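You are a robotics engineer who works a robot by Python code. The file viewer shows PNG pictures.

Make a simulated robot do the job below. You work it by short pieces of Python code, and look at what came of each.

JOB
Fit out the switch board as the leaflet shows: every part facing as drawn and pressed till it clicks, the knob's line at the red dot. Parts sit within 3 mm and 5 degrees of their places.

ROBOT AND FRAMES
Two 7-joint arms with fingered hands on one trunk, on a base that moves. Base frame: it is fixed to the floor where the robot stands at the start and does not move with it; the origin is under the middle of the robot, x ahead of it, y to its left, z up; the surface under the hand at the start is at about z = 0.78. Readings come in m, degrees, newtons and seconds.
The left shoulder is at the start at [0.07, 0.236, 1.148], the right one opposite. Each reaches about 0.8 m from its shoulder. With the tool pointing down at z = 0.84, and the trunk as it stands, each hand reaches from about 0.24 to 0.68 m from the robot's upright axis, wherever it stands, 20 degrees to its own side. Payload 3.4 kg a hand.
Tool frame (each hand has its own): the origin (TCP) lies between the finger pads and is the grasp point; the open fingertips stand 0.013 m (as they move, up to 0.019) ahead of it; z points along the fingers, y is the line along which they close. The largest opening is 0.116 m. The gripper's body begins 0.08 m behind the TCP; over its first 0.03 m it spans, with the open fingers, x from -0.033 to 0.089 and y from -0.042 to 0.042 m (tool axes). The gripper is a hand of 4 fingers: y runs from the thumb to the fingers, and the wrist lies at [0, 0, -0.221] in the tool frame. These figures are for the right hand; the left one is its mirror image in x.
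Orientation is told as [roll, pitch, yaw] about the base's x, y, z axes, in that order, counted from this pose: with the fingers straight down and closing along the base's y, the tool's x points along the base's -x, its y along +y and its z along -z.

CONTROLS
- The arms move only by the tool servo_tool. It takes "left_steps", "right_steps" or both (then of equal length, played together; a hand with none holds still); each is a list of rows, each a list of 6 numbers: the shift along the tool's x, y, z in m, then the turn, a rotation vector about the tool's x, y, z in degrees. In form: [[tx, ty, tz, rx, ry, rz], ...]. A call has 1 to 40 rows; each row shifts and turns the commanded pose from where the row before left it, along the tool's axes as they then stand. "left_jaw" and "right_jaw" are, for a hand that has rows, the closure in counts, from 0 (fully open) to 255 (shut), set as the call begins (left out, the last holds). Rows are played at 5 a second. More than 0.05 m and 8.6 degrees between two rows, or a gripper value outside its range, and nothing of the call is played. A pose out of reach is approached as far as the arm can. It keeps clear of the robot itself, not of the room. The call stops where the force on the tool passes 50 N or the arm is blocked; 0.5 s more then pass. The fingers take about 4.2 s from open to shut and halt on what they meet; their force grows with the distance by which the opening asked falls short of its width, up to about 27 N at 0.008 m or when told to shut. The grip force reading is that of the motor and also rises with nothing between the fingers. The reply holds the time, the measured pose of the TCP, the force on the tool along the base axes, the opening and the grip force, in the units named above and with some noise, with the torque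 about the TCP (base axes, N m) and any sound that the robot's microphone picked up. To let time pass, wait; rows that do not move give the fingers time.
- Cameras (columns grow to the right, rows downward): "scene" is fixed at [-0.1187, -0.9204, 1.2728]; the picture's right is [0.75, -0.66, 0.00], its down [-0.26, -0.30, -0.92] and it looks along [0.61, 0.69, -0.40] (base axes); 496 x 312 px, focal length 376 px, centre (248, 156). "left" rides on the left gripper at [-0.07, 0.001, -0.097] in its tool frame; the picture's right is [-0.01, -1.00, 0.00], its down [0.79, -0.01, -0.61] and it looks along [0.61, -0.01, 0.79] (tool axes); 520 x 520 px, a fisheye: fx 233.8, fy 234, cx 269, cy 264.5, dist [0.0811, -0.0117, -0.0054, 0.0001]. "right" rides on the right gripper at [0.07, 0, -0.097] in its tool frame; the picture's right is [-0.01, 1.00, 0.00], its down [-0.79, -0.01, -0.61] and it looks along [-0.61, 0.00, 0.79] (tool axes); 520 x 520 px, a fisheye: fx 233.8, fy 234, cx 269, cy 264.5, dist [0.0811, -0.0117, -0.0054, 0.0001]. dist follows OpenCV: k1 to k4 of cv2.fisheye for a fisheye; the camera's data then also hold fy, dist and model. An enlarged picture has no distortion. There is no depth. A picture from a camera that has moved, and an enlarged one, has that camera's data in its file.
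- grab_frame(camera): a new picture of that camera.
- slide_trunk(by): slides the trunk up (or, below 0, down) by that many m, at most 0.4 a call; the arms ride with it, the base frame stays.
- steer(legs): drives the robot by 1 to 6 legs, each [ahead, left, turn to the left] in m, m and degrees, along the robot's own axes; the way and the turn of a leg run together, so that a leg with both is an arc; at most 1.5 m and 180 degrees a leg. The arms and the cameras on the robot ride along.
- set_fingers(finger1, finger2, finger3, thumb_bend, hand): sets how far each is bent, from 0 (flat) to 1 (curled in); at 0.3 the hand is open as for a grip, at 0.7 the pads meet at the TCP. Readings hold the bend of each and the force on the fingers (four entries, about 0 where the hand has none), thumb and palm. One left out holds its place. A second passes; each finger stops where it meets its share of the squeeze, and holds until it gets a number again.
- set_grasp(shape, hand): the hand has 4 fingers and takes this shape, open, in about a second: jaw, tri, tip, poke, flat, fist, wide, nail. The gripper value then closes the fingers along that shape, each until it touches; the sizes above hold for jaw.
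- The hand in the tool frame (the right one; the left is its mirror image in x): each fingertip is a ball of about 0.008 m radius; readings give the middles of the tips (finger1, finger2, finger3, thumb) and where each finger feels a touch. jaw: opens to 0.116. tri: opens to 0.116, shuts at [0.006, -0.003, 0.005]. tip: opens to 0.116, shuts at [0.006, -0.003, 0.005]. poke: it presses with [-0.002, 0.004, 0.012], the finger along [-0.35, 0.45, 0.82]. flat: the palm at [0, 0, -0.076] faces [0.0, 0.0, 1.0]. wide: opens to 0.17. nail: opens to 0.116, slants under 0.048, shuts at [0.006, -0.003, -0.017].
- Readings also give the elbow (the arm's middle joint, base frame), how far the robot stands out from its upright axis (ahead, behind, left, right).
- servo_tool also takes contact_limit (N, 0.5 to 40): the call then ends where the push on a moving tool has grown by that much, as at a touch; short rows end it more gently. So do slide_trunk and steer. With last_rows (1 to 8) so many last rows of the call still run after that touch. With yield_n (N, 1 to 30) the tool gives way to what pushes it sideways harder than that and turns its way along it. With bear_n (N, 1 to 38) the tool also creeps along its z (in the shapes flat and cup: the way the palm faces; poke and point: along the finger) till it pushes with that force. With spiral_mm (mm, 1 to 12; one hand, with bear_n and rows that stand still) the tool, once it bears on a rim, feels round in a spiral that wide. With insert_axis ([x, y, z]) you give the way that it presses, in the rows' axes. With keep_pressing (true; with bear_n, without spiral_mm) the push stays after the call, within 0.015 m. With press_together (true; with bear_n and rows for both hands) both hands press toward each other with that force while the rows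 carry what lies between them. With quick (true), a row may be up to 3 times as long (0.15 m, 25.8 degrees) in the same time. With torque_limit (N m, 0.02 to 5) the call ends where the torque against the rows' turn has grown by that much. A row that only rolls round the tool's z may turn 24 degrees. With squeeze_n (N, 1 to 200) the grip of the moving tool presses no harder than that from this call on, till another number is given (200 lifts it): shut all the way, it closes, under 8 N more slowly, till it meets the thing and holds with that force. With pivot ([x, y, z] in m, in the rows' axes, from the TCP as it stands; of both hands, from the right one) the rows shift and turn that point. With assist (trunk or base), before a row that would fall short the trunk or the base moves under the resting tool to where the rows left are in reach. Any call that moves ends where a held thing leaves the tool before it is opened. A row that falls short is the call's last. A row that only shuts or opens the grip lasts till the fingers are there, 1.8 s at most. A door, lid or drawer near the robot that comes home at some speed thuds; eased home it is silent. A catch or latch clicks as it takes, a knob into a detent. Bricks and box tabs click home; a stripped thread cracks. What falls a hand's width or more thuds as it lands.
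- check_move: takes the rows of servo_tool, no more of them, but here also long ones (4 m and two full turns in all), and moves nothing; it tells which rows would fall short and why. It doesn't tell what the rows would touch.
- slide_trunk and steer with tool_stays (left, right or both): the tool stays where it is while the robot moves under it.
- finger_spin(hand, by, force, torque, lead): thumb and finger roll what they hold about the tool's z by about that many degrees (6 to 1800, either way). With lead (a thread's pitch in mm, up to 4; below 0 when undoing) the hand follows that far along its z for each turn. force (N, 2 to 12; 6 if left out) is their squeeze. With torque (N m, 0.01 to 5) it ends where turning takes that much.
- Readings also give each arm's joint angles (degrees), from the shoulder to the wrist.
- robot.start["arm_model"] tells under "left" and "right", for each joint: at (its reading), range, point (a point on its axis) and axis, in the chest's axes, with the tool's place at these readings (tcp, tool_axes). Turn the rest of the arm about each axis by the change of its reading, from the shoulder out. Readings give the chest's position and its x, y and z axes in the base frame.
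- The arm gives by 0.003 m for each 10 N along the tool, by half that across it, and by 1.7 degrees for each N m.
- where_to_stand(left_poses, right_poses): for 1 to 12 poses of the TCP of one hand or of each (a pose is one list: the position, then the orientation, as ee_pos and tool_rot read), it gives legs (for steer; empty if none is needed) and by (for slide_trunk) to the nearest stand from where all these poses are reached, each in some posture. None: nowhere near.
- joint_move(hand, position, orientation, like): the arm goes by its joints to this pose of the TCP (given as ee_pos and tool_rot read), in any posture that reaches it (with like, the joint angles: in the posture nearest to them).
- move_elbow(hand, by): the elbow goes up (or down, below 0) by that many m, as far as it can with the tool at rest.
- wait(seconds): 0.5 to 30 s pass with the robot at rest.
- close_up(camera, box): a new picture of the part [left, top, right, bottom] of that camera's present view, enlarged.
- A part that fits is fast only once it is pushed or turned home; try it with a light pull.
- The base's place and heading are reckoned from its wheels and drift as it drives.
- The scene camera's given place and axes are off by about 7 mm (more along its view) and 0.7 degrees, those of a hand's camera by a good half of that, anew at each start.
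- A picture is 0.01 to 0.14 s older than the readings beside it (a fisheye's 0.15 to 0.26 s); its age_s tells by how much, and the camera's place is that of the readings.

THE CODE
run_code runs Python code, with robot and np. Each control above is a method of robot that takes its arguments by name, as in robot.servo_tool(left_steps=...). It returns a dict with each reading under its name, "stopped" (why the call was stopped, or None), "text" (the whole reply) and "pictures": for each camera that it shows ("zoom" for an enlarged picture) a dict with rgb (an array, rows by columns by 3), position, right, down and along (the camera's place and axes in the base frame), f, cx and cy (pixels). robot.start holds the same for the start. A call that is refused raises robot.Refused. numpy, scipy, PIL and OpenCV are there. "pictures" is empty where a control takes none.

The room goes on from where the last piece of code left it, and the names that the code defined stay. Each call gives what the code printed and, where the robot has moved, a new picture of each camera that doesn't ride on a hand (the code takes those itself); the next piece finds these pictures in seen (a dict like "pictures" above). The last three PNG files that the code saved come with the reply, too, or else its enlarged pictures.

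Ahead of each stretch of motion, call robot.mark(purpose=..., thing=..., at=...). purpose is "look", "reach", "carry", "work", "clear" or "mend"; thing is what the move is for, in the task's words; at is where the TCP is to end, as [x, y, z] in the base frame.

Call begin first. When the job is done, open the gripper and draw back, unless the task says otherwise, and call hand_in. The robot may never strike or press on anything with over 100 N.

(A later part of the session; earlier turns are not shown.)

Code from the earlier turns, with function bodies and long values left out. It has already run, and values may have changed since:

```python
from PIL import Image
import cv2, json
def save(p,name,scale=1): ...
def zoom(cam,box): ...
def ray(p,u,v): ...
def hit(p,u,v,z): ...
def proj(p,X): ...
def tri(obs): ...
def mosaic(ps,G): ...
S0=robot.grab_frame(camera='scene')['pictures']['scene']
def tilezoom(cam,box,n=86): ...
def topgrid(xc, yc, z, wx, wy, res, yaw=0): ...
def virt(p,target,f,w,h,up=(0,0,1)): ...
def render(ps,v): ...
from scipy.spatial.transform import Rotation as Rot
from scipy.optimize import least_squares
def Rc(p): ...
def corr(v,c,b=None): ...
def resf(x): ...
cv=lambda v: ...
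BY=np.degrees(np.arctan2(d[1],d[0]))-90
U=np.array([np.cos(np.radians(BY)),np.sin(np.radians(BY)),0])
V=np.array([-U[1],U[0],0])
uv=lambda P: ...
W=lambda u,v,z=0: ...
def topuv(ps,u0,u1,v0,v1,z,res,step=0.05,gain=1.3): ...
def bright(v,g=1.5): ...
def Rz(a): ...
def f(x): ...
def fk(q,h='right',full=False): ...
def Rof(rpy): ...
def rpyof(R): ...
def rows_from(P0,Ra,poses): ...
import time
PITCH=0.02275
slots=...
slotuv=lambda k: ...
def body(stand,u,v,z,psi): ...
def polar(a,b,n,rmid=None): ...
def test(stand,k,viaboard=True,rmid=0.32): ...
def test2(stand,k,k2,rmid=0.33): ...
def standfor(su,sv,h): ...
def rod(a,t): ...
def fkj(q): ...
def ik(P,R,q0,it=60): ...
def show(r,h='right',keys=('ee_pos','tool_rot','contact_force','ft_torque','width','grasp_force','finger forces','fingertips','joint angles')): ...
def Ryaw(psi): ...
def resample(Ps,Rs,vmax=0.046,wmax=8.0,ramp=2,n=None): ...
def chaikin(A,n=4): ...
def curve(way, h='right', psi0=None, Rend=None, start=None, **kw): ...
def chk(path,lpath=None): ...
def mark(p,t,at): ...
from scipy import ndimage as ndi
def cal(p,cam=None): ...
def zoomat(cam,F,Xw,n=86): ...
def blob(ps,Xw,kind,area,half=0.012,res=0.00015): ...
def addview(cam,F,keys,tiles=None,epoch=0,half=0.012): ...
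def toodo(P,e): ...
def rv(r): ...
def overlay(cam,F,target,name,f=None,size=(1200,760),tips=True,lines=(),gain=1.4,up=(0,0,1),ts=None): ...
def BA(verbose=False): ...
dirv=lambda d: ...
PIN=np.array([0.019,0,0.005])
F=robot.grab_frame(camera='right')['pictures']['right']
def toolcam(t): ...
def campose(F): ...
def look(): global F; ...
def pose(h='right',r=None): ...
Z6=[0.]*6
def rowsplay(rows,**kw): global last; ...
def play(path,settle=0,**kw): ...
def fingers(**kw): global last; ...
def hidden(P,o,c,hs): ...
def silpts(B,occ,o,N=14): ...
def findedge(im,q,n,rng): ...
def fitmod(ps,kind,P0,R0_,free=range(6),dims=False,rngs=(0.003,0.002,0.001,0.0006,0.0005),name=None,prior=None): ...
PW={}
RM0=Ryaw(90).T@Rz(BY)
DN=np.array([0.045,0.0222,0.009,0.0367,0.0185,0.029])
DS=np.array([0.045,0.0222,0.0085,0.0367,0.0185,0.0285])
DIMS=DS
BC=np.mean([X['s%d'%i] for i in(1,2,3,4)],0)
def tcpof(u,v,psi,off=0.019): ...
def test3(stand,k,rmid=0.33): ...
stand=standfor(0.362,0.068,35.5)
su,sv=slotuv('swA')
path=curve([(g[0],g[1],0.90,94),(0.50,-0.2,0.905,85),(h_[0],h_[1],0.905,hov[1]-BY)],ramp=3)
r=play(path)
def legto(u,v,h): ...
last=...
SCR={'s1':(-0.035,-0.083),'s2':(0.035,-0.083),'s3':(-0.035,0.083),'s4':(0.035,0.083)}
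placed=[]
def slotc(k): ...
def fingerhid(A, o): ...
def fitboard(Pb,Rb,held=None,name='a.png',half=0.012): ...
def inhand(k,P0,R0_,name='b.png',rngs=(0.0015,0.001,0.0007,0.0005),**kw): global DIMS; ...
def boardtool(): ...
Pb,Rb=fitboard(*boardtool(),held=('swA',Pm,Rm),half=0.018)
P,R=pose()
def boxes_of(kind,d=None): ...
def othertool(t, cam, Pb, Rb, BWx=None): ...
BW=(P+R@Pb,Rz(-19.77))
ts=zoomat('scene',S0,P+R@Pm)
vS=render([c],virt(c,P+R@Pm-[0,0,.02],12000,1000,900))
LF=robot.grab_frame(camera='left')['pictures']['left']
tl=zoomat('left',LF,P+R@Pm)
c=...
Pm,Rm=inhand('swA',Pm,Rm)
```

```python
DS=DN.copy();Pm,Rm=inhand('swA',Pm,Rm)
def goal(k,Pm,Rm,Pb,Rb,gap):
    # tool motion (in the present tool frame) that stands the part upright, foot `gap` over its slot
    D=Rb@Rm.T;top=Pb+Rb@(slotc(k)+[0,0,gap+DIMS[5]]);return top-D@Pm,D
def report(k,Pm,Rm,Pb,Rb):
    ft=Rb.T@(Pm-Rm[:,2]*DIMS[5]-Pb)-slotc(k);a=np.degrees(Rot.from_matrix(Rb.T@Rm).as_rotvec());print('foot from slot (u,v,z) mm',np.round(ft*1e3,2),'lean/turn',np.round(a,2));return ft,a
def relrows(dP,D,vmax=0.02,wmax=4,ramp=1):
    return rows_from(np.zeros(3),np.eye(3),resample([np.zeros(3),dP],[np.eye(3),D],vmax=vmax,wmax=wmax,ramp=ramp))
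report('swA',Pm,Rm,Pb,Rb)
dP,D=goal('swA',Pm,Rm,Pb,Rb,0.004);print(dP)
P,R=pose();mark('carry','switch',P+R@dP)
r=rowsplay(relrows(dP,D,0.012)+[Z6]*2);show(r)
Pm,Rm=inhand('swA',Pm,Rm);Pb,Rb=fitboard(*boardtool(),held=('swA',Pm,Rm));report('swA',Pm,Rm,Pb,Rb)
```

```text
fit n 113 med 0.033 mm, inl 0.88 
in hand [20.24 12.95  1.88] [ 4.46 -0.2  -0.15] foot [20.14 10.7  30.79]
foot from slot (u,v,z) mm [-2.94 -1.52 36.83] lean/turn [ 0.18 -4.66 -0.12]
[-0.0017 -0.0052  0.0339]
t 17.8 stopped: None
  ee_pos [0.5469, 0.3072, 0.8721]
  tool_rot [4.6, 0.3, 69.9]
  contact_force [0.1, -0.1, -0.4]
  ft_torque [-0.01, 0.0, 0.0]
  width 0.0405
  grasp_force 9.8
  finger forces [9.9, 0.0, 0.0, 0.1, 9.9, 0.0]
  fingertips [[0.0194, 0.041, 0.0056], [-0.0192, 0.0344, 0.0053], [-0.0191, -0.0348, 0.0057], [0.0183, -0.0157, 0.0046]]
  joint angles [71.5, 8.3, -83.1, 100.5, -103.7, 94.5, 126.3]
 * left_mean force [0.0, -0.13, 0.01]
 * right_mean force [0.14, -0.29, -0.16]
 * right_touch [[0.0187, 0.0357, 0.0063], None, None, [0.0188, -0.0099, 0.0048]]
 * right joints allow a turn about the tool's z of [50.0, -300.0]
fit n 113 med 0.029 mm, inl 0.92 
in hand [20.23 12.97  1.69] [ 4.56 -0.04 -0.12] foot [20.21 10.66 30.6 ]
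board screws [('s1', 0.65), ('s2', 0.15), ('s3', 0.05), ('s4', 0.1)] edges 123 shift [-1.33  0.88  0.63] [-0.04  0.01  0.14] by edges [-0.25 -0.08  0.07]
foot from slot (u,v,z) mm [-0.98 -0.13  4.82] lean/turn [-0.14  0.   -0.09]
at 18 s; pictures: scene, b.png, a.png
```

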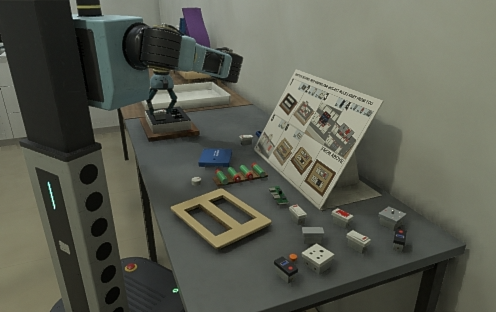

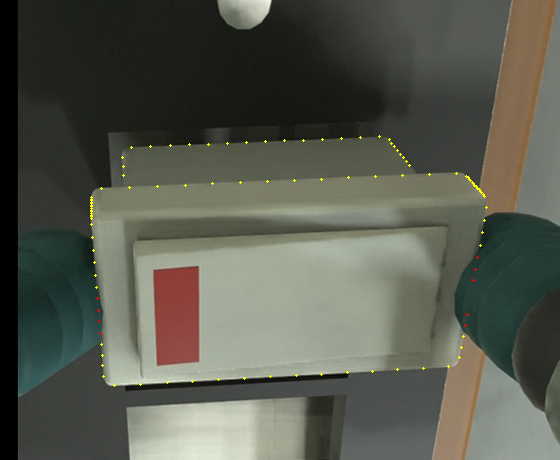

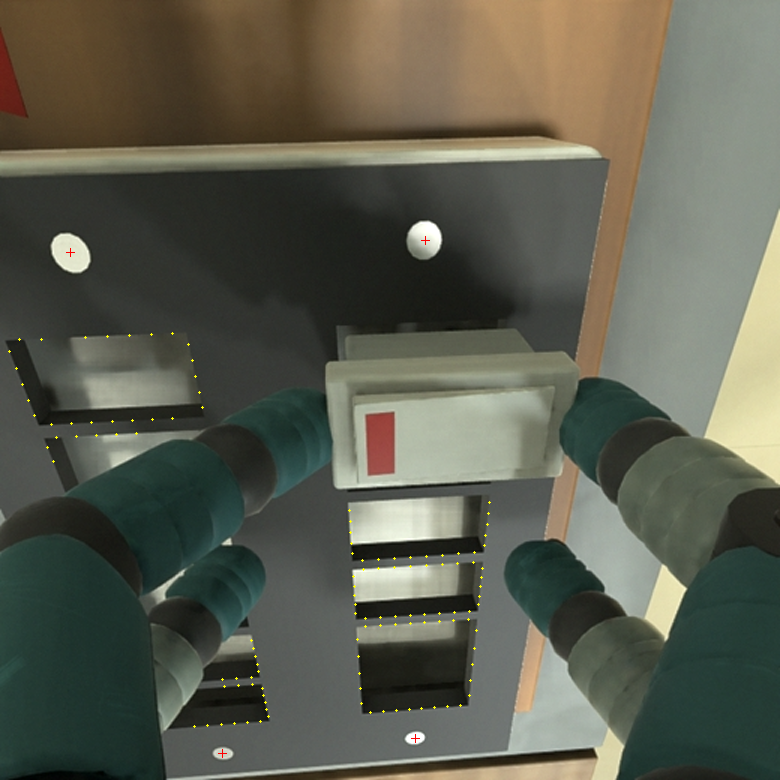

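```python
def blob(ps,Xw,kind,area,half=0.012,res=0.00015):
    n=int(half/res);a=np.arange(-n,n+1)*res
    G=Xw-a[:,None,None]*U-a[None,:,None]*V
    im=mosaic(ps,G);f=im.astype(float)
    s={'red':f[...,0]-f[...,1],'dark':-f.mean(2),'bright':np.log(f.mean(2)+8)}[kind];s=ndi.gaussian_filter(s,1)
    best=None;lo,hi=np.median(s),np.percentile(s,99.5)
    lab,k=ndi.label(s>lo+(hi-lo)*(0.4 if kind=='bright' else 0.5))
    for i in range(1,k+1):
        mk=lab==i;ar=mk.sum()*res*res*1e6
        if not(0.7*area<ar<1.5*area) or mk[0].any() or mk[-1].any() or mk[:,0].any() or mk[:,-1].any(): continue
        if kind=='bright':
            ev=np.linalg.eigvalsh(np.cov(np.array(np.nonzero(mk))))
            if ev[1]/ev[0]>1.3: continue
        c=np.array(ndi.center_of_mass(mk));dd=np.linalg.norm(c-n)
        if best is None or dd<best[0]: best=(dd,c,ar)
    if best is None: return None,im
    c=best[1];return Xw-(c[0]-n)*res*U-(c[1]-n)*res*V,im
Pb,Rb=fitboard(Pb,Rb,held=('swA',Pm,Rm));ft,a=report('swA',Pm,Rm,Pb,Rb)
def insrows(ft,Rb,depth,step=0.003):
    r0=Rb@np.array([-ft[0],-ft[1],-0.001]);rest=ft[2]-0.001+depth;n=int(np.ceil((rest-0.003)/step))
    return [list(r0)+[0,0,0]]+[list(-Rb[:,2]*0.0015)+[0,0,0]]*2+[list(-Rb[:,2]*(rest-0.003)/n)+[0,0,0]]*n
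def sideview(name='c.png',k=None):
    c=cal(zoomat('scene',S0,BC+[0,0,0.015]));tg=BC+[0,0,0.01]+(0 if k is None else Rz(BY)@slotc(k));bright(render([c],virt(c,tg,9000,900,560)),2).save(name)
P,R=pose();mark('carry','switch',P-[0,0,ft[2]+0.013])
r=rowsplay(insrows(ft,Rb,0.0125),contact_limit=4);show(r)
Pm,Rm=inhand('swA',Pm,Rm);Pb,Rb=fitboard(*boardtool(),held=('swA',Pm,Rm));report('swA',Pm,Rm,Pb,Rb);sideview(k='swA')
```

```text
board screws [('s1', 0.05), ('s2', 0.06), ('s3', 0.09), ('s4', 0.08)] edges 124 shift [-0.08 -0.08  0.13] [-0.09 -0.08 -0.08] by edges [ 0.02  0.01 -0.1 ]
foot from slot (u,v,z) mm [-1.13 -0.16  4.99] lean/turn [-0.22 -0.09 -0.16]
t 19.6 stopped: stopped in row 6 (right hand): the force on the tool changed by as much as was asked; the commanded pose now lies on the row's line, as far along as the tool got
  ee_pos [0.5491, 0.3081, 0.8658]
  tool_rot [4.6, 0.2, 69.9]
  contact_force [-1.0, -0.8, 0.4]
  ft_torque [-0.02, 0.03, -0.02]
  width 0.0406
  grasp_force 10.4
  finger forces [10.0, 0.0, 0.0, 0.0, 9.9, 0.0]
  fingertips [[0.0182, 0.0422, 0.0062], [-0.0192, 0.0344, 0.0053], [-0.0191, -0.0348, 0.0057], [0.0192, -0.0147, 0.0037]]
  joint angles [71.0, 8.5, -83.7, 100.1, -104.3, 93.8, 125.8]
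 * right_touch [[0.0189, 0.0364, 0.0058], None, None, [0.0186, -0.0089, 0.0046]]
 * right joints allow a turn about the tool's z of [50.0, -300.0]
 * stopped in row 6 (right hand) the force on the tool changed by as much as was asked; the commanded pose now lies on the row's line, as far along as the tool got
fit n 111 med 0.033 mm, inl 0.87 
in hand [20.31 14.19  1.35] [ 5.12 -0.06 -0.15] foot [20.28 11.6  30.24]
board screws [('s1', 0.03), ('s2', 0.05), ('s3', 0.09), ('s4', 0.09)] edges 130 shift [-0.29 -0.07 -1.11] [ 0.08 -0.09 -0.05] by edges [ 0.04  0.02 -0.11]
foot from slot (u,v,z) mm [ 0.65  0.88 -2.28] lean/turn [-0.26 -0.58 -0.11]
at 20 s; pictures: scene, b.png, a.png, c.png
```

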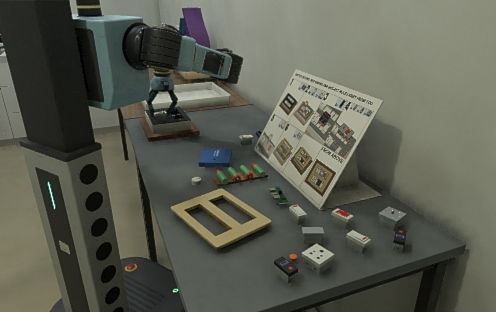

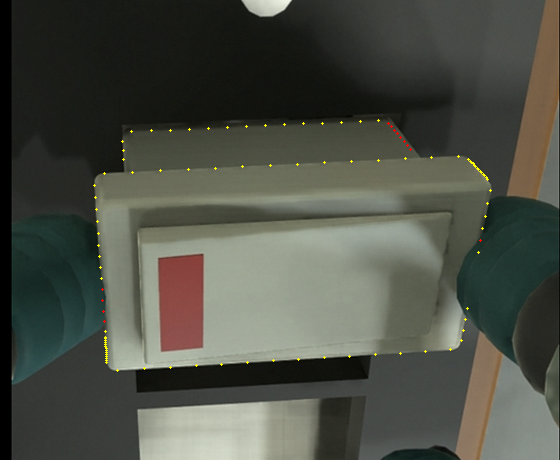

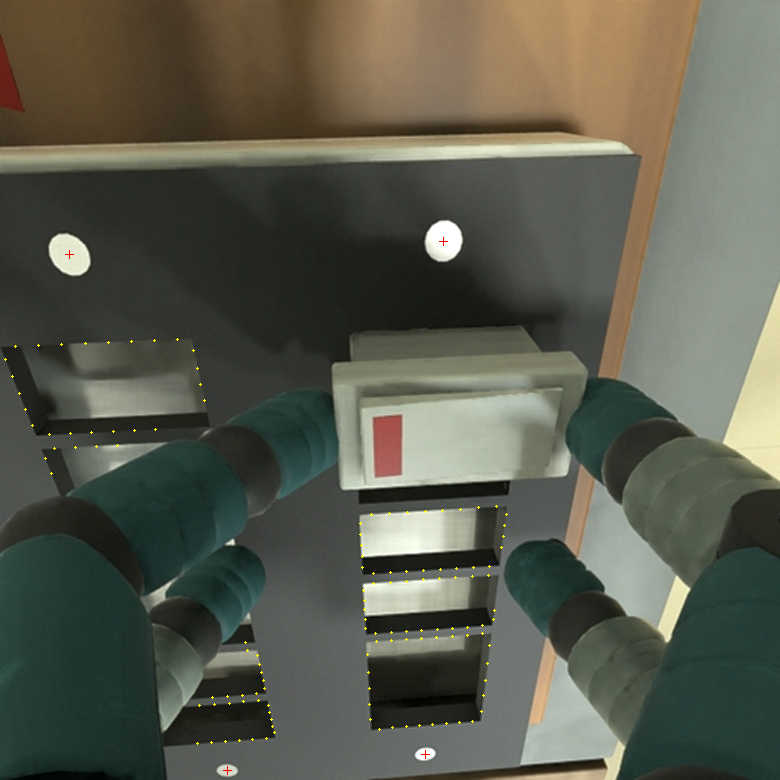

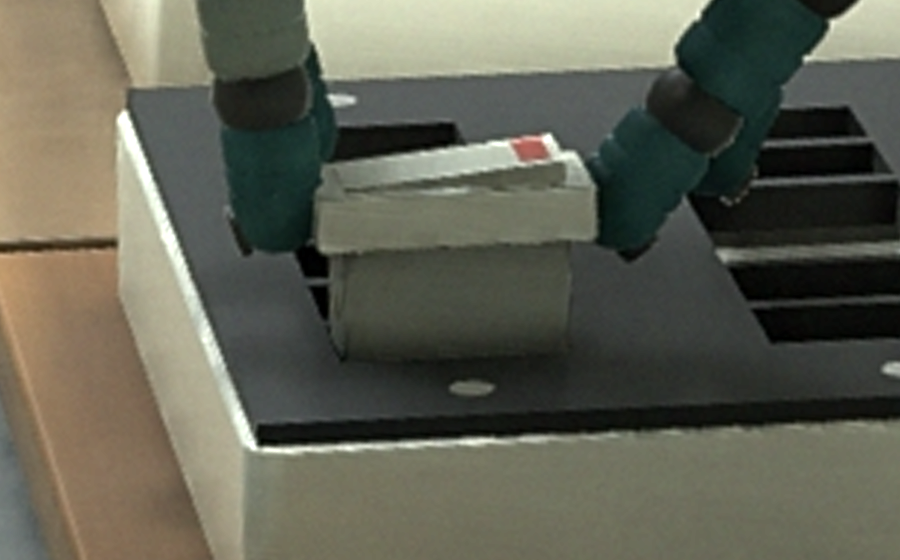

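```python
rows=[list(Rb@np.array([-0.0001,-0.00015,-0.0026]))+[0,0,0]]*4
r=rowsplay(rows,contact_limit=6);show(r)
Pm,Rm=inhand('swA',Pm,Rm);Pb,Rb=fitboard(*boardtool(),held=('swA',Pm,Rm));report('swA',Pm,Rm,Pb,Rb);sideview(k='swA')
```

```text
t 21.2 stopped: stopped in row 4 (right hand): the force on the tool changed by as much as was asked; the commanded pose now lies on the row's line, as far along as the tool got
  ee_pos [0.5486, 0.3072, 0.8585]
  tool_rot [4.6, 0.2, 69.9]
  contact_force [-0.5, -0.7, -1.4]
  ft_torque [-0.02, -0.02, 0.03]
  width 0.0406
  grasp_force 9.7
  finger forces [9.6, 0.0, 0.0, 0.0, 9.5, 0.0]
  fingertips [[0.0182, 0.0422, 0.0062], [-0.0192, 0.0344, 0.0053], [-0.0191, -0.0348, 0.0057], [0.0192, -0.0147, 0.0037]]
  joint angles [70.4, 8.6, -84.5, 100.0, -105.1, 93.0, 125.7]
 * right_touch [[0.0193, 0.036, 0.0054], None, None, [0.0196, -0.0083, 0.0041]]
 * right joints allow a turn about the tool's z of [60.0, -300.0]
 * stopped in row 4 (right hand) the force on the tool changed by as much as was asked; the commanded pose now lies on the row's line, as far along as the tool got
fit n 92 med 0.030 mm, inl 0.91 
in hand [20.41 14.09  1.54] [ 5.02 -0.31 -0.25] foot [20.25 11.55 30.42]
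board screws [('s1', 0.05), ('s2', 0.08), ('s3', 0.13), ('s4', 0.13)] edges 130 shift [-0.01  0.28  0.21] [ 0.03 -0.12  0.01] by edges [ 0.04  0.03 -0.14]
foot from slot (u,v,z) mm [-0.1  -0.13 -9.69] lean/turn [-0.07 -0.49 -0.02]
at 21 s; pictures: scene, b.png, a.png, c.png
```

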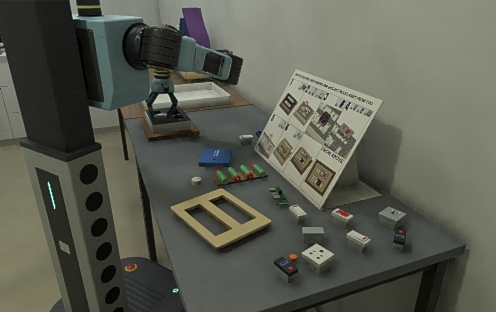

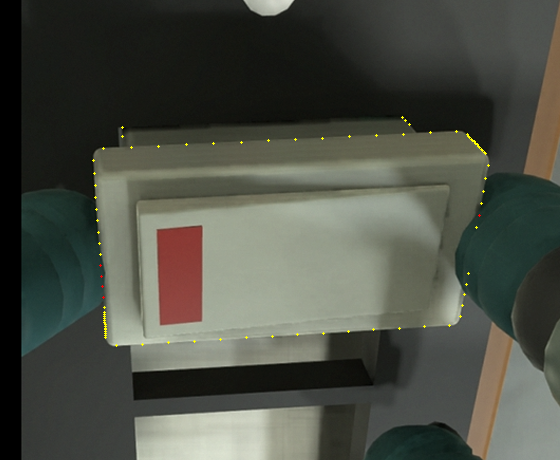

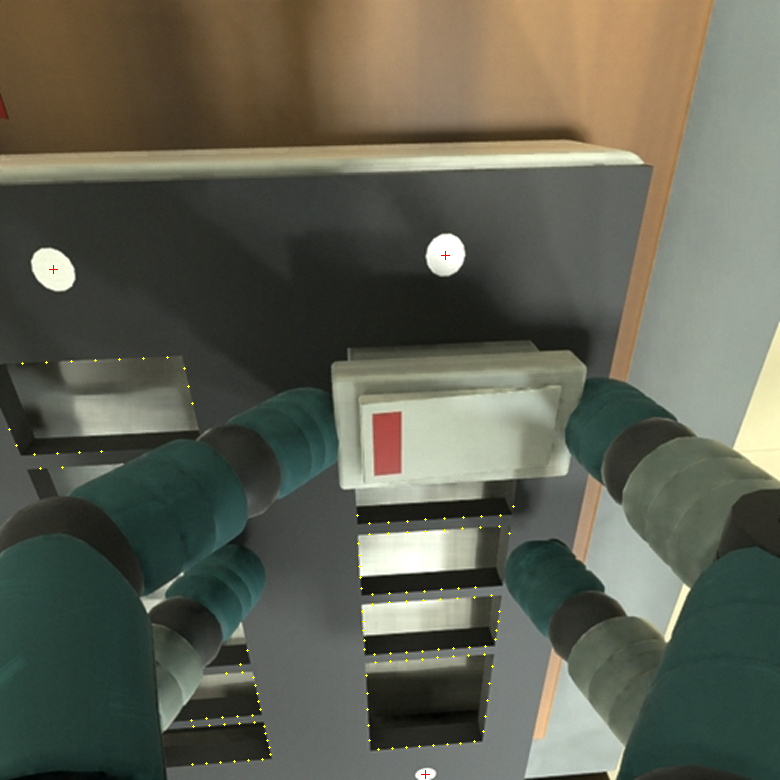

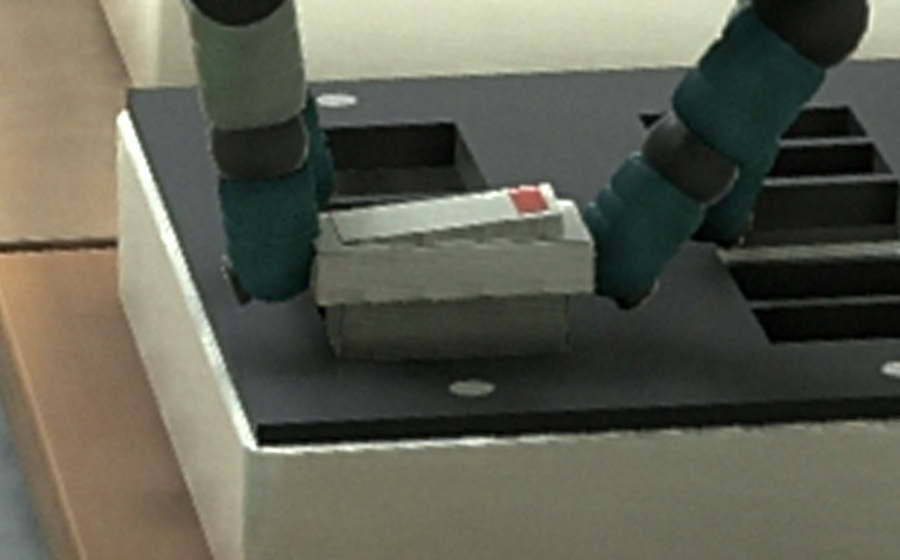

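```python
P,R=pose();BW=(P+R@Pb,BW[1])
mark('clear','switch',P)
r=fingers(finger1=0.43,thumb_bend=0.585);show(r)
sideview(k='swA');t=zoom('right',[170,130,370,330]);save(t,'b.png',1.5)
```

```text
t 22.2 stopped: None
  ee_pos [0.5484, 0.308, 0.8587]
  tool_rot [4.6, 0.2, 69.9]
  contact_force [-0.5, 0.5, 0.2]
  ft_torque [0.01, -0.02, 0.0]
  width 0.0589
  grasp_force 0.0
  finger forces [0.0, 0.0, 0.1, 0.0, 0.0, 0.1]
  fingertips [[0.0184, 0.047, 0.0051], [-0.0192, 0.0344, 0.0053], [-0.0191, -0.0348, 0.0057], [0.0186, -0.026, 0.0042]]
  joint angles [70.4, 8.6, -84.4, 100.0, -105.0, 93.0, 125.7]
 * left_mean force [-0.13, 0.15, -0.2]
 * right_mean force [-0.41, -0.27, -0.44]
at 22 s; pictures: scene, c.png, b.png
```

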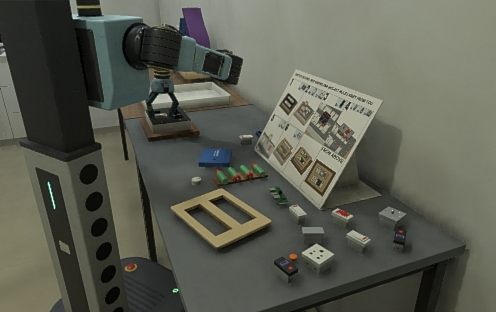

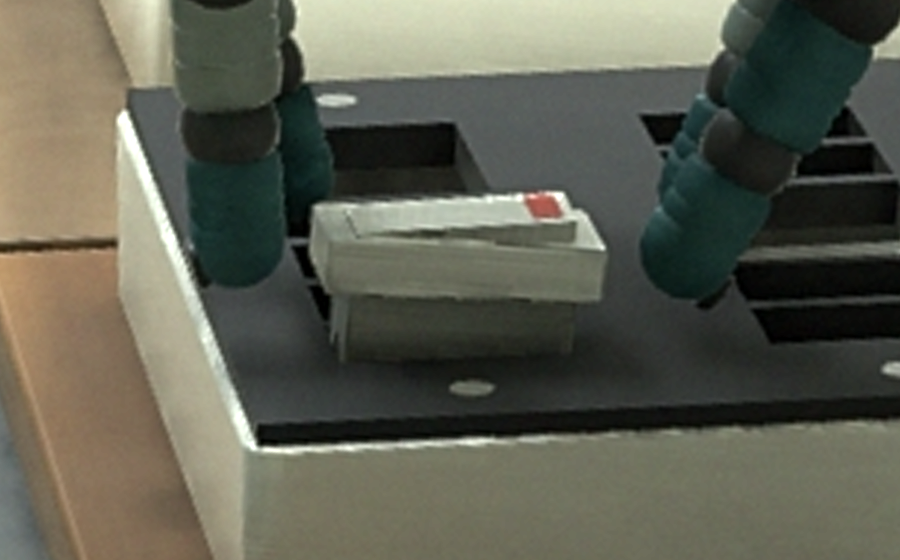

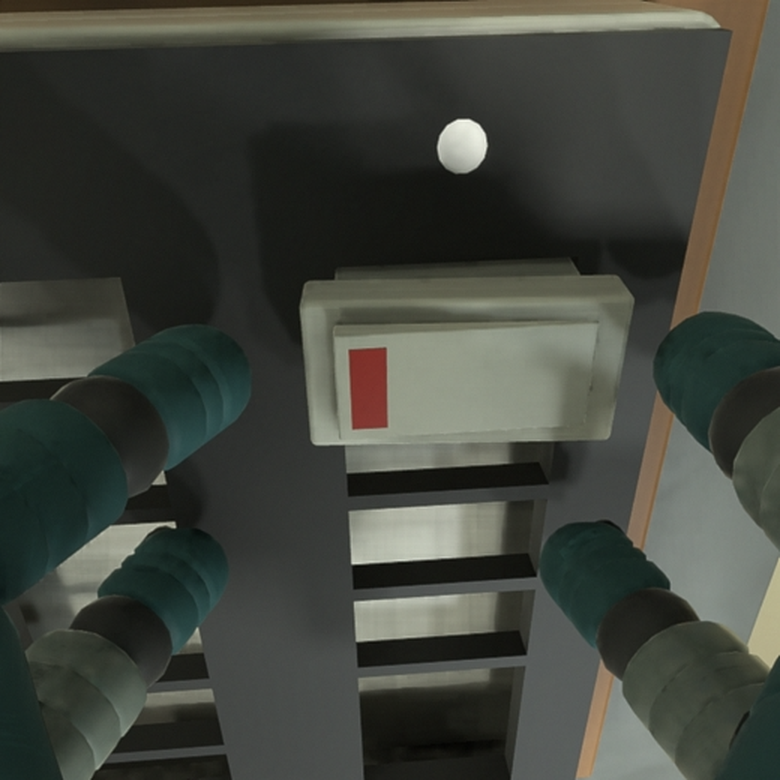

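```python
def slotw(k,a=0,b=0,z=0): return BW[0]+BW[1]@(slotc(k)+[a,b,z])
print(uv(BW[0]))
Rt=Ryaw(90);Pt=slotw('swA',-0.0015,0,0.0255)-Rt@np.array([0.019,0.016,0.013])
mark('work','switch',Pt-[0,0,0.014])
P,R=pose();r=play(resample([P,Pt],[R,Rt],vmax=0.012,ramp=1))
r=fingers(finger1=0.645);show(r)
Pb,Rb=fitboard(*boardtool(),held=None)
tipb=lambda i,k:np.round((Rb.T@(np.array(last['right_fingertips'][i])-Pb)-slotc(k))*1e3,1)
print(tipb(0,'swA'));sideview(k='swA')
```

```text
[0.4323 0.5116 0.8381]
t 24.7 stopped: None
  ee_pos [0.5479, 0.3042, 0.8751]
  tool_rot [0.0, -0.1, 70.3]
  contact_force [-1.0, -0.3, 1.0]
  ft_torque [0.01, -0.01, 0.0]
  width 0.0284
  grasp_force 0.1
  finger forces [0.0, 0.1, 0.0, 0.1, 0.0, 0.1]
  fingertips [[0.0189, 0.0175, 0.004], [-0.0192, 0.0344, 0.0053], [-0.0191, -0.0348, 0.0057], [0.0186, -0.026, 0.0042]]
  joint angles [73.2, 7.2, -84.6, 102.4, -105.9, 96.3, 128.9]
 * left_mean force [0.13, -0.15, -0.18]
 * right_mean force [0.08, 0.07, 0.33]
board screws [('s1', 0.06), ('s2', 0.05), ('s3', 0.17), ('s4', 0.1)] edges 144 shift [-0.21  0.08  0.39] [-0.12 -0.07 -0.01] by edges [ 0.06  0.05 -0.15]
[-3.5 -0.9 34.2]
at 25 s; pictures: scene, a.png, c.png
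```

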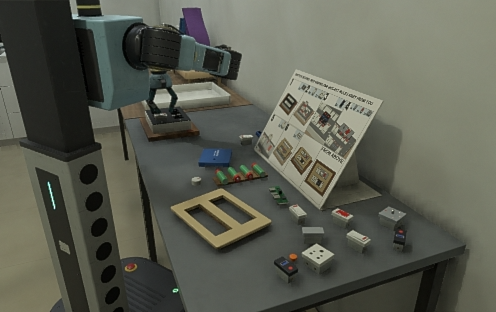

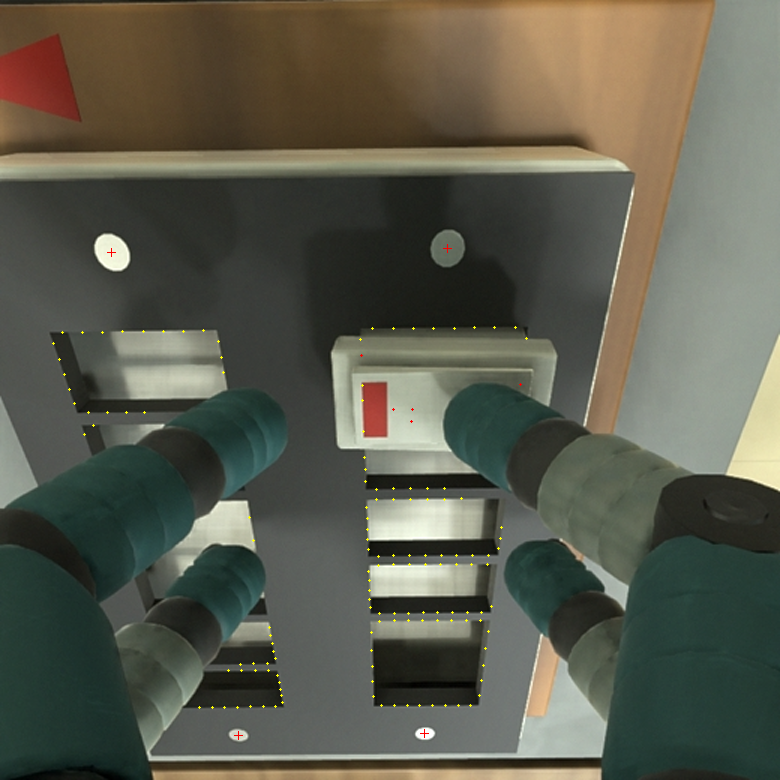

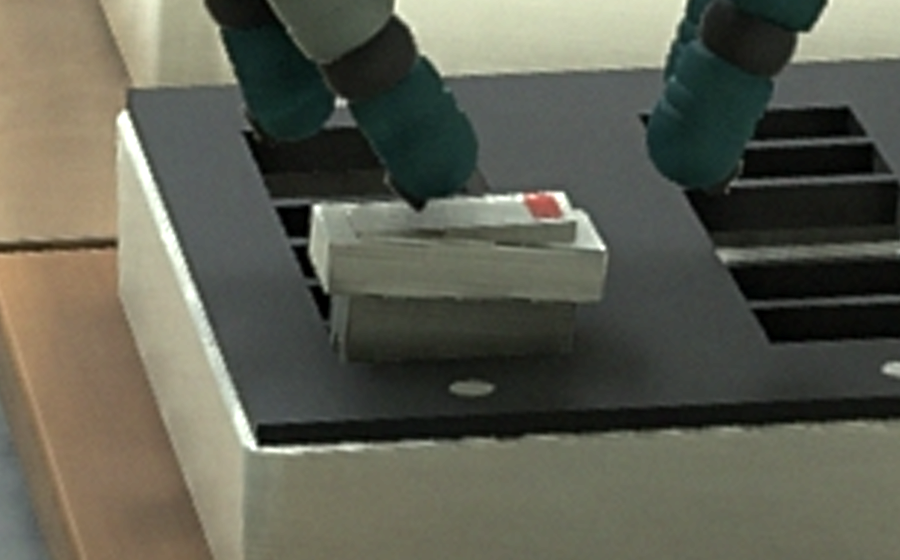

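```python
rows=[[-0.0007,-0.0015,0.003,0,0,0]]+[[0,0,0.003,0,0,0]]*4+[[0,0,0.002,0,0,0]]*4
r=rowsplay(rows,contact_limit=20);show(r)
placed.append('swA');Pb,Rb=fitboard(*boardtool(),held=None);print(tipb(0,'swA'));sideview(k='swA')
```

```text
t 27.1 stopped: stopped in row 9 (right hand): the force on the tool changed by as much as was asked; the commanded pose now lies on the row's line, as far along as the tool got
  ee_pos [0.5488, 0.3052, 0.8637]
  tool_rot [1.0, 0.5, 70.2]
  contact_force [-1.4, -0.5, 4.8]
  ft_torque [-0.05, 0.12, 0.0]
  width 0.0284
  grasp_force 2.4
  finger forces [4.5, 0.0, 0.1, 0.0, 0.1, 0.0]
  fingertips [[0.019, 0.0177, 0.0047], [-0.0192, 0.0344, 0.0053], [-0.0191, -0.0348, 0.0057], [0.0186, -0.026, 0.0042]]
  joint angles [72.1, 7.3, -85.5, 100.9, -106.2, 95.0, 127.8]
 * right_touch [[0.0164, 0.0192, 0.0138], None, None, None]
 * right joints allow a turn about the tool's z of [50.0, -300.0]
 * heard snap
 * stopped in row 9 (right hand) the force on the tool changed by as much as was asked; the commanded pose now lies on the row's line, as far along as the tool got
board screws [('s1', 0.08), ('s2', 0.04), ('s3', 0.1), ('s4', 0.13)] edges 130 shift [-0.66  0.03 -0.7 ] [ 0.06 -0.09 -0.02] by edges [ 0.06  0.05 -0.14]
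[-3.5 -0.5 21.1]
at 27 s; pictures: scene, a.png, c.png
```

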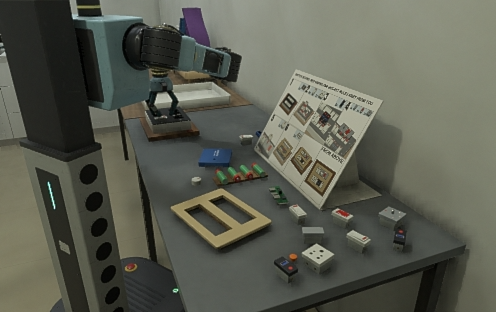

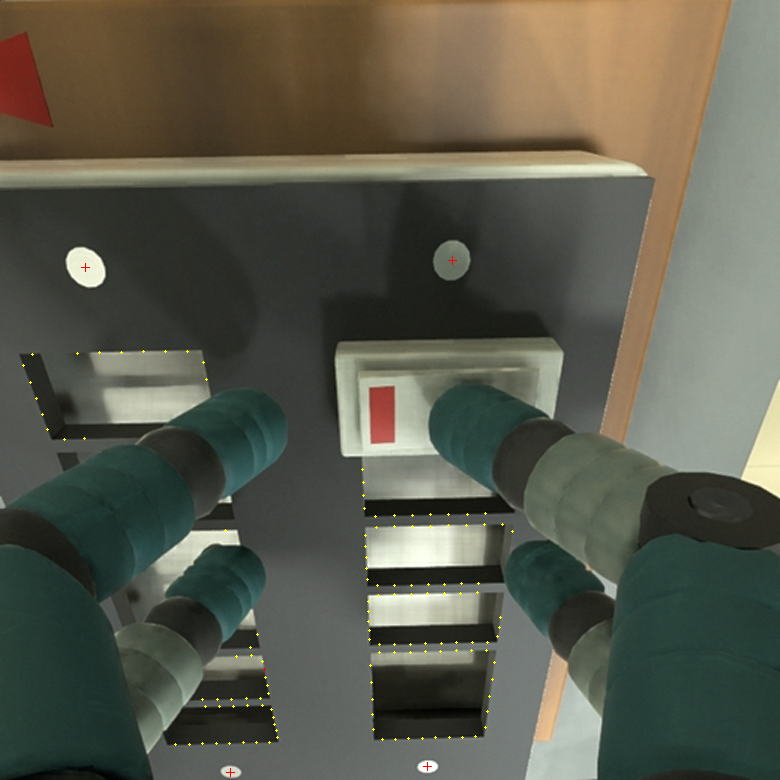

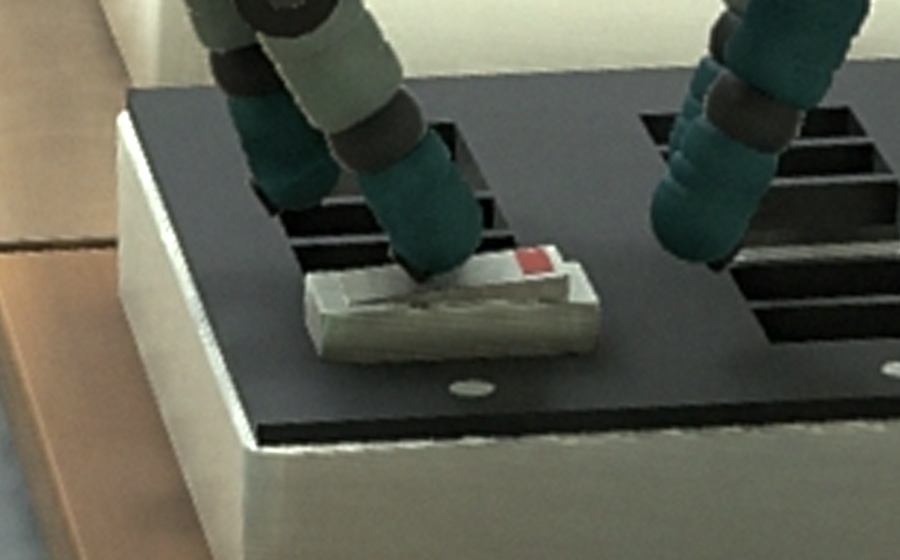

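```python
OFF=W(0.0038,-0.0012,0.0005);DIMS=DN
def grasp_pose(k,psi,pin=PIN):
    Rg=Ryaw(psi);return PW[k][0]+OFF-[0,0,0.0038]-Rg@pin,Rg
def clearance(path):
    # least distance of hand points to the leaflet and wall
    pts=np.array([(x,y,z_) for x,y,z_ in [(.03,.045,.013),(-.03,.045,.013),(.03,-.045,.013),(-.03,-.045,.013),(.033,.068,-.04),(-.033,.068,-.04),(.033,-.068,-.04),(-.033,-.068,-.04),(.092,.018,-.08),(.092,-.018,-.08),(.045,.025,.032),(.045,-.025,.032)]])
    A=np.array([uv(P+R@q) for P,R in path for q in pts]);a=np.array([0.660,0.782]);b=np.array([0.808,1.043]);d=b-a
    t=(((A[:,[0,2]]-a)@d)/(d@d)).clip(0,1);e=np.linalg.norm(A[:,[0,2]]-a-t[:,None]*d,axis=1);dv=np.maximum(0,np.maximum(-0.245-A[:,1],A[:,1]-0.195))
    return round(np.hypot(e,dv).min(),3),round(0.862-A[:,0].max(),3)
def nowpsi(ref=90): y=rpyof(pose()[1])[2]-BY;return y+360*round((ref-y)/360)
def via(pts,p0,p1,hold=(1,1)):
    # spread the turn from p0 to p1 along the way
    A=np.array(pts,float);s=np.r_[0,np.cumsum(np.linalg.norm(np.diff(A[:,:2],axis=0),axis=1))];s/=max(s[-1],1e-9)
    return [(*a,p0+(p1-p0)*t) for a,t in zip(A,s)]
def topart(k,psi,ref=90,pin=PIN,mid=((0.585,0.33),(0.64,0.07),(0.62,-0.19))):
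    g=uv(grasp_pose(k,psi,pin)[0]);c=uv(pose()[0]);p0=nowpsi(ref)
    pts=[(c[0],c[1],0.905)]+[(*m_,0.92) for m_ in mid]+[(g[0],g[1],0.89),(g[0],g[1],0.842)]
    path=curve(via(pts,p0,psi),psi0=p0,ramp=3);print(len(path),clearance(path),chk(path+[grasp_pose(k,psi,pin)]));return path
path=topart('sock',108.4)
```

```text
26 (np.float64(0.042), np.float64(0.156)) every row is in reach
at 27 s; pictures: scene
```

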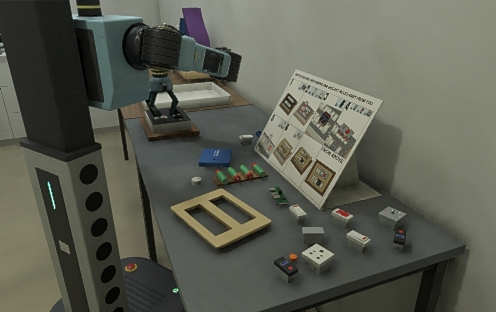

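```python
mark('reach','socket',grasp_pose('sock',108.4)[0])
r=play(path,settle=2,right_jaw=131);show(r);print(r['chest position'])
def seepart(k,name='b.png'):
    P,R=pose();P0=R.T@(PW[k][0]+OFF-P);R0_=R.T@Rz(BY+PW[k][1])
    Pm,Rm=inhand(k,P0,R0_,name=name,rngs=(0.004,0.003,0.002,0.001,0.0007,0.0005),prior=np.array([.02,.02,.001,.002,.002,.05]))
    print('seen less expected (u,v,z) mm',np.round(uv(R@(Pm-P0))*1e3,1),np.round(np.degrees(Rot.from_matrix(Rm@R0_.T).as_rotvec()),2));return Pm,Rm
Pm,Rm=seepart('sock');save(F,'a.png',1.5)
```

```text
t 33.8 stopped: None
  ee_pos [0.3835, -0.5601, 0.8314]
  tool_rot [-1.2, -0.4, 88.7]
  contact_force [-0.2, 0.5, 0.3]
  ft_torque [0.0, 0.03, -0.01]
  width 0.0559
  grasp_force 0.1
  finger forces [0.0, 0.0, 0.0, 0.1, 0.1, 0.0]
  fingertips [[0.0189, 0.0361, 0.0053], [-0.0183, 0.0361, 0.0048], [-0.0186, -0.0363, 0.0053], [0.0195, -0.0355, 0.0043]]
  joint angles [87.3, 137.5, -110.0, 67.2, -78.1, 70.4, -55.7]
 * left_mean force [0.08, 0.11, -0.14]
 * right_mean force [0.0, 0.16, -0.26]
 * right joints allow a turn about the tool's z of [270.0, -110.0]
[0.233, 0.1499, 1.1488]
fit n 116 med 0.030 mm, inl 0.95 
in hand [14.12  7.44 22.95] [-1.11  0.26 -0.3 ] foot [14.26  8.01 51.95]
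seen less expected (u,v,z) mm [-1.3  4.5 -1.5] [ 0.   -0.   -0.15]
at 34 s; pictures: scene, b.png, a.png
```

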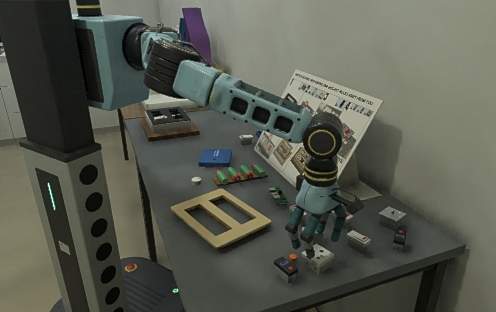

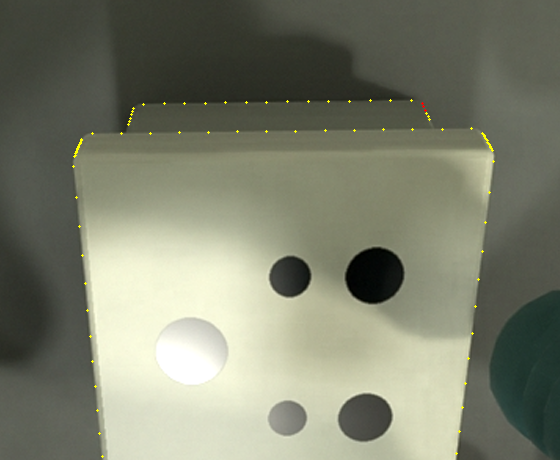

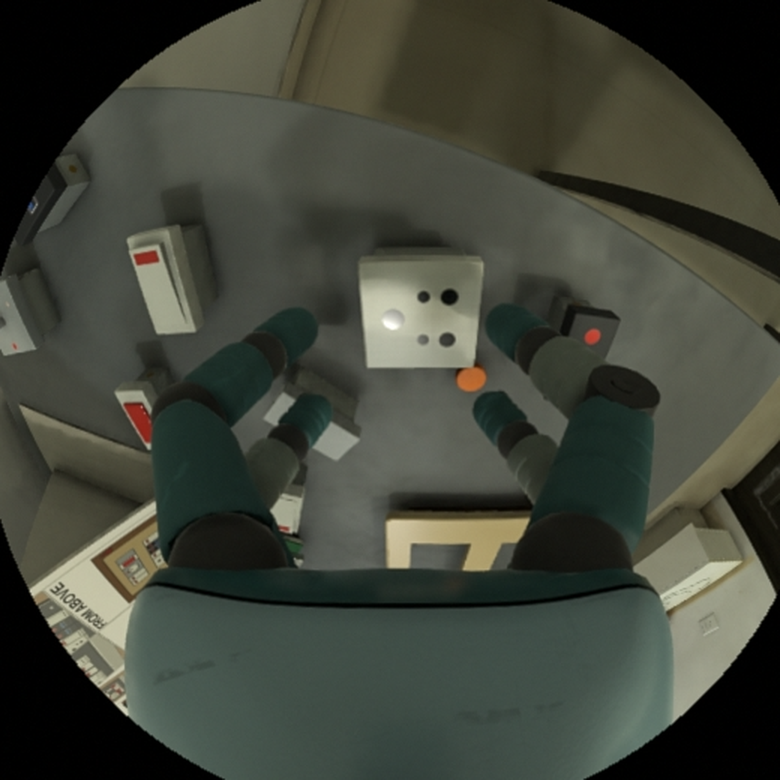

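```python
def graspgoal(Pm,Rm,px=0.019,zt=0.0012):
    ref=RM0 if (Rm@RM0.T)[0,0]>0 else Rz(180)@RM0
    D=Rm@ref.T;return Pm-D@np.array([px,0,zt]),D
def downrows(dP,D,vmax=0.008,frac=0.4):
    zt=D[:,2];h=dP@zt;A=chaikin([np.zeros(3),dP-zt*h*(1-frac*0.5),dP-zt*h*(1-frac),dP],3)
    s=np.r_[0,np.cumsum(np.linalg.norm(np.diff(A,axis=0),axis=1))];w=Rot.from_matrix(D).as_rotvec()
    return rows_from(np.zeros(3),np.eye(3),resample(A,[rv(w*min(1,1.8*t/s[-1])) for t in s],vmax=vmax,wmax=5,ramp=1))
dP,D=graspgoal(Pm,Rm);P,R=pose();mark('reach','socket',P+R@dP)
OFF=OFF+W(-0.0013,0.0045,-0.0012)
rows=downrows(dP,D);print(np.round(np.array(rows)[:,:3]*1e3,1))
r=rowsplay(rows+[Z6]);show(r,keys=('ee_pos','tool_rot','contact_force','finger forces'))
Pm,Rm=seepart('sock')
```

```text
[[-1.7  2.5  1.5]
 [-3.1  4.4  3.8]
 [-0.2  0.3  6.6]
 [-0.  -0.   6.7]
 [-0.  -0.   3.3]]
t 35.1 stopped: None
  ee_pos [0.3745, -0.5561, 0.8083]
  tool_rot [-0.1, -0.3, 89.3]
  contact_force [0.5, 0.2, 0.4]
  finger forces [0.1, 0.1, 0.0, 0.0, 0.0, 0.1]
 * right joints allow a turn about the tool's z of [230.0, -110.0]
fit n 116 med 0.034 mm, inl 0.99 
in hand [20.12 -1.58  2.95] [-0.09  0.24  0.15] foot [20.23 -1.53 31.95]
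seen less expected (u,v,z) mm [ 0.6 -1.4  0.1] [ 0.   0.  -0.3]
at 35 s; pictures: scene, b.png
```

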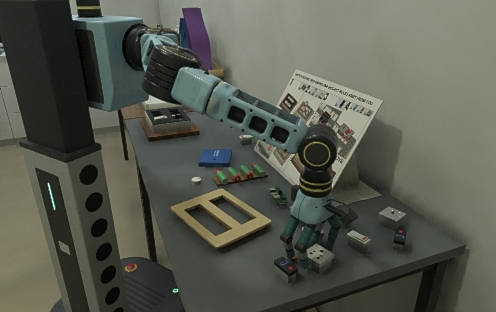

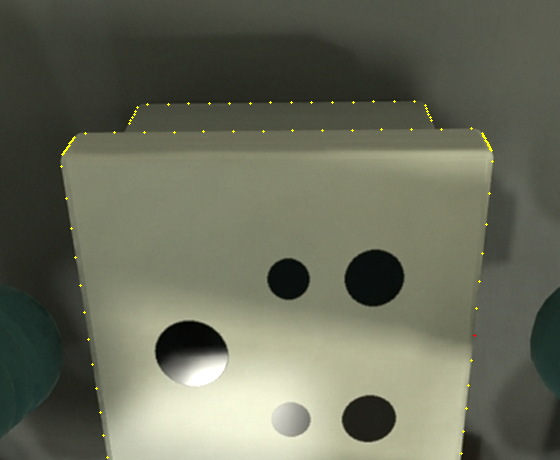

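```python
r=rowsplay([[0.0006,-0.001,0.002,0,0,0]]+[Z6]*4,right_jaw=170);show(r)
Pm,Rm=inhand('sock',np.array([0.0195,0,0.0012]),RM0,rngs=(0.002,0.0015,0.001,0.0007,0.0005))
v=overlay('scene',S0,PW['sock'][0]+[0,0,0.005],'a.png',tips=False,size=(900,600))
```

```text
t 36.6 stopped: None
  ee_pos [0.3743, -0.5581, 0.8047]
  tool_rot [-0.1, -0.3, 89.3]
  contact_force [-1.1, -0.5, -0.3]
  ft_torque [0.04, -0.02, -0.02]
  width 0.0384
  grasp_force 2.3
  finger forces [3.1, 0.1, 0.0, 0.0, 3.2, 0.0]
  fingertips [[0.0188, 0.029, 0.0039], [-0.0193, 0.0211, 0.0033], [-0.0187, -0.021, 0.0028], [0.0184, -0.0289, 0.0041]]
  joint angles [89.7, 137.4, -113.7, 66.9, -79.8, 68.5, -55.9]
 * left_mean force [0.07, 0.04, -0.06]
 * right_mean force [0.05, -0.2, -0.01]
 * right_touch [[0.0194, 0.0237, 0.0037], None, None, [0.017, -0.022, 0.0038]]
 * right joints allow a turn about the tool's z of [230.0, -110.0]
fit n 115 med 0.028 mm, inl 0.98 
in hand [18.78  0.03 -1.98] [-0.1   0.46  0.46] foot [19.01  0.08 27.02]
at 37 s; pictures: scene, b.png, a.png
```

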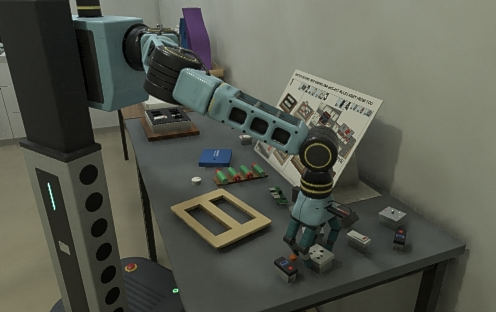

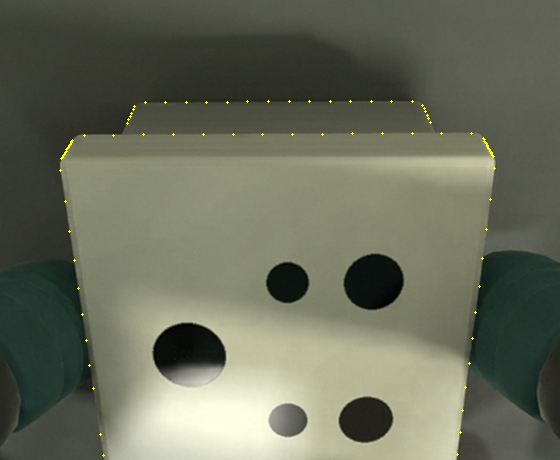

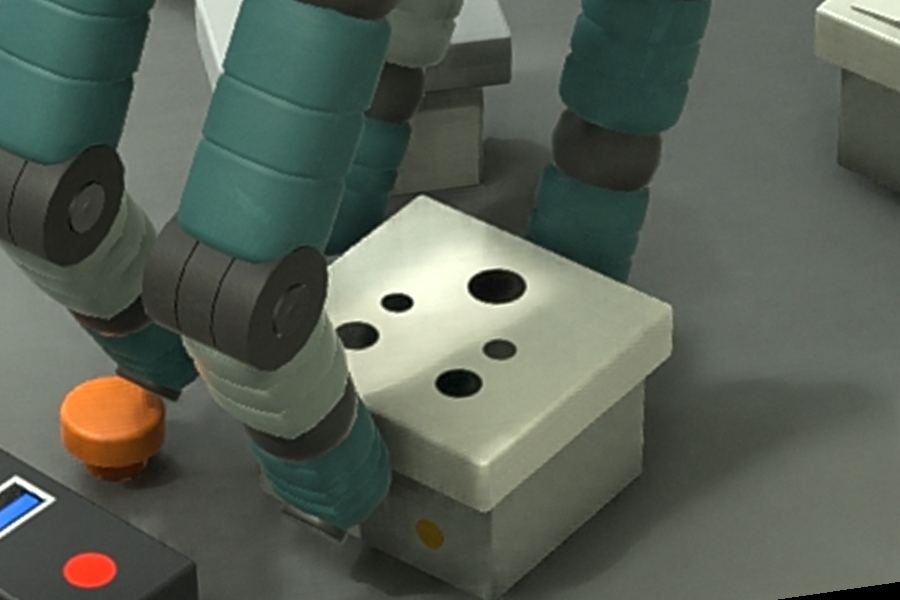

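```python
def cmdpose():
    q=lambda d:np.array(robot.check_move(right_steps=[[*map(float,d),0,0,0]])['right fingertips at the last pose, as now bent (base frame)']).mean(0)
    a,b,c,d=q((2,0,0)),q((-2,0,0)),q((0,2,0)),q((0,-2,0));x=(a-b)/4;y=(c-d)/4
    R=Rot.from_matrix(np.array([x,y,np.cross(x,y)]).T).as_matrix()
    return (a+b+c+d)/4-R@np.mean(last['right_fingertips'],0),R
t0=time.time();Pc,Rcm=cmdpose();print(time.time()-t0,Pc,rpyof(Rcm),pose()[0],rpyof(pose()[1]))
def toslot(k,Pm,Rm,ref,pb=90,gap=0.012,mid=((0.62,-0.19),(0.635,0.07),(0.585,0.33))):
    st_=cmdpose();c=uv(st_[0]);p0=nowpsi(ref)
    Rt=BW[1]@Rm.T;g=uv(slotw(k,0,0,gap+0.029)-Rt@Pm)
    pts=[(c[0],c[1],0.895)]+[(*m_,0.925) for m_ in mid]+[(g[0],g[1],0.925),tuple(g)]
    path=curve(via(pts,p0,pb),psi0=p0,ramp=3,start=st_,Rend=Rt);rows=rows_from(*st_,path)
    t=robot.check_move(right_steps=rows+[[0,0,0.035,0,0,0]])['text'].split('\n')[0];print(len(path),clearance(path),t);return rows,path,t.startswith('every')
rows,path,ok=toslot('sock',Pm,Rm,108)
```

```text
Traceback (most recent call last):
  File "code43", line 7, in <module>
    t0=time.time();Pc,Rcm=cmdpose();print(time.time()-t0,Pc,rpyof(Rcm),pose()[0],rpyof(pose()[1]))
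                          ~~~~~~~^^
  File "code43", line 4, in cmdpose
    a,b,c,d=q((2,0,0)),q((-2,0,0)),q((0,2,0)),q((0,-2,0));x=(a-b)/4;y=(c-d)/4
            ~^^^^^^^^^
  File "code43", line 3, in <lambda>
    q=lambda d:np.array(robot.check_move(right_steps=[[*map(float,d),0,0,0]])['right fingertips at the last pose, as now bent (base frame)']).mean(0)
                        ~~~~~~~~~~~~~~~~^^^^^^^^^^^^^^^^^^^^^^^^^^^^^^^^^^^^^
Refused: 2.0 is not a number from -1.5 to 1.5
at 37 s; pictures: none, as the robot has not moved
```

```python
def cmdpose():
    q=lambda d:np.array(robot.check_move(right_steps=[[*map(float,d),0,0,0]])['right fingertips at the last pose, as now bent (base frame)']).mean(0)
    a,b,c,d=q((1,0,0)),q((-1,0,0)),q((0,1,0)),q((0,-1,0));x=(a-b)/2;y=(c-d)/2
    R=Rot.from_matrix(np.array([x,y,np.cross(x,y)]).T).as_matrix()
    return (a+b+c+d)/4-R@np.mean(last['right_fingertips'],0),R
t0=time.time();Pc,Rcm=cmdpose();print(time.time()-t0,Pc,rpyof(Rcm),pose()[0],rpyof(pose()[1]))
def toslot(k,Pm,Rm,ref,pb=90,gap=0.012,mid=((0.62,-0.19),(0.635,0.07),(0.585,0.33))):
    st_=cmdpose();c=uv(st_[0]);p0=nowpsi(ref)
    Rt=BW[1]@Rm.T;g=uv(slotw(k,0,0,gap+0.029)-Rt@Pm)
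    pts=[(c[0],c[1],0.895)]+[(*m_,0.925) for m_ in mid]+[(g[0],g[1],0.925),tuple(g)]
    path=curve(via(pts,p0,pb),psi0=p0,ramp=3,start=st_,Rend=Rt);rows=rows_from(*st_,path)
    t=robot.check_move(right_steps=rows+[[0,0,0.025,0,0,0]])['text'].split('\n')[0];print(len(path),clearance(path),t);return rows,path,t.startswith('every')
rows,path,ok=toslot('sock',Pm,Rm,108)
```

```text
3.125506639480591 [ 0.3745 -0.5566  0.8069] [-0.0143 -0.1719 89.1084] [ 0.3746 -0.5562  0.8062] [-0.0731 -0.2492 89.0908]
28 (np.float64(0.047), np.float64(0.159)) every row is in reach
at 37 s; pictures: scene
```

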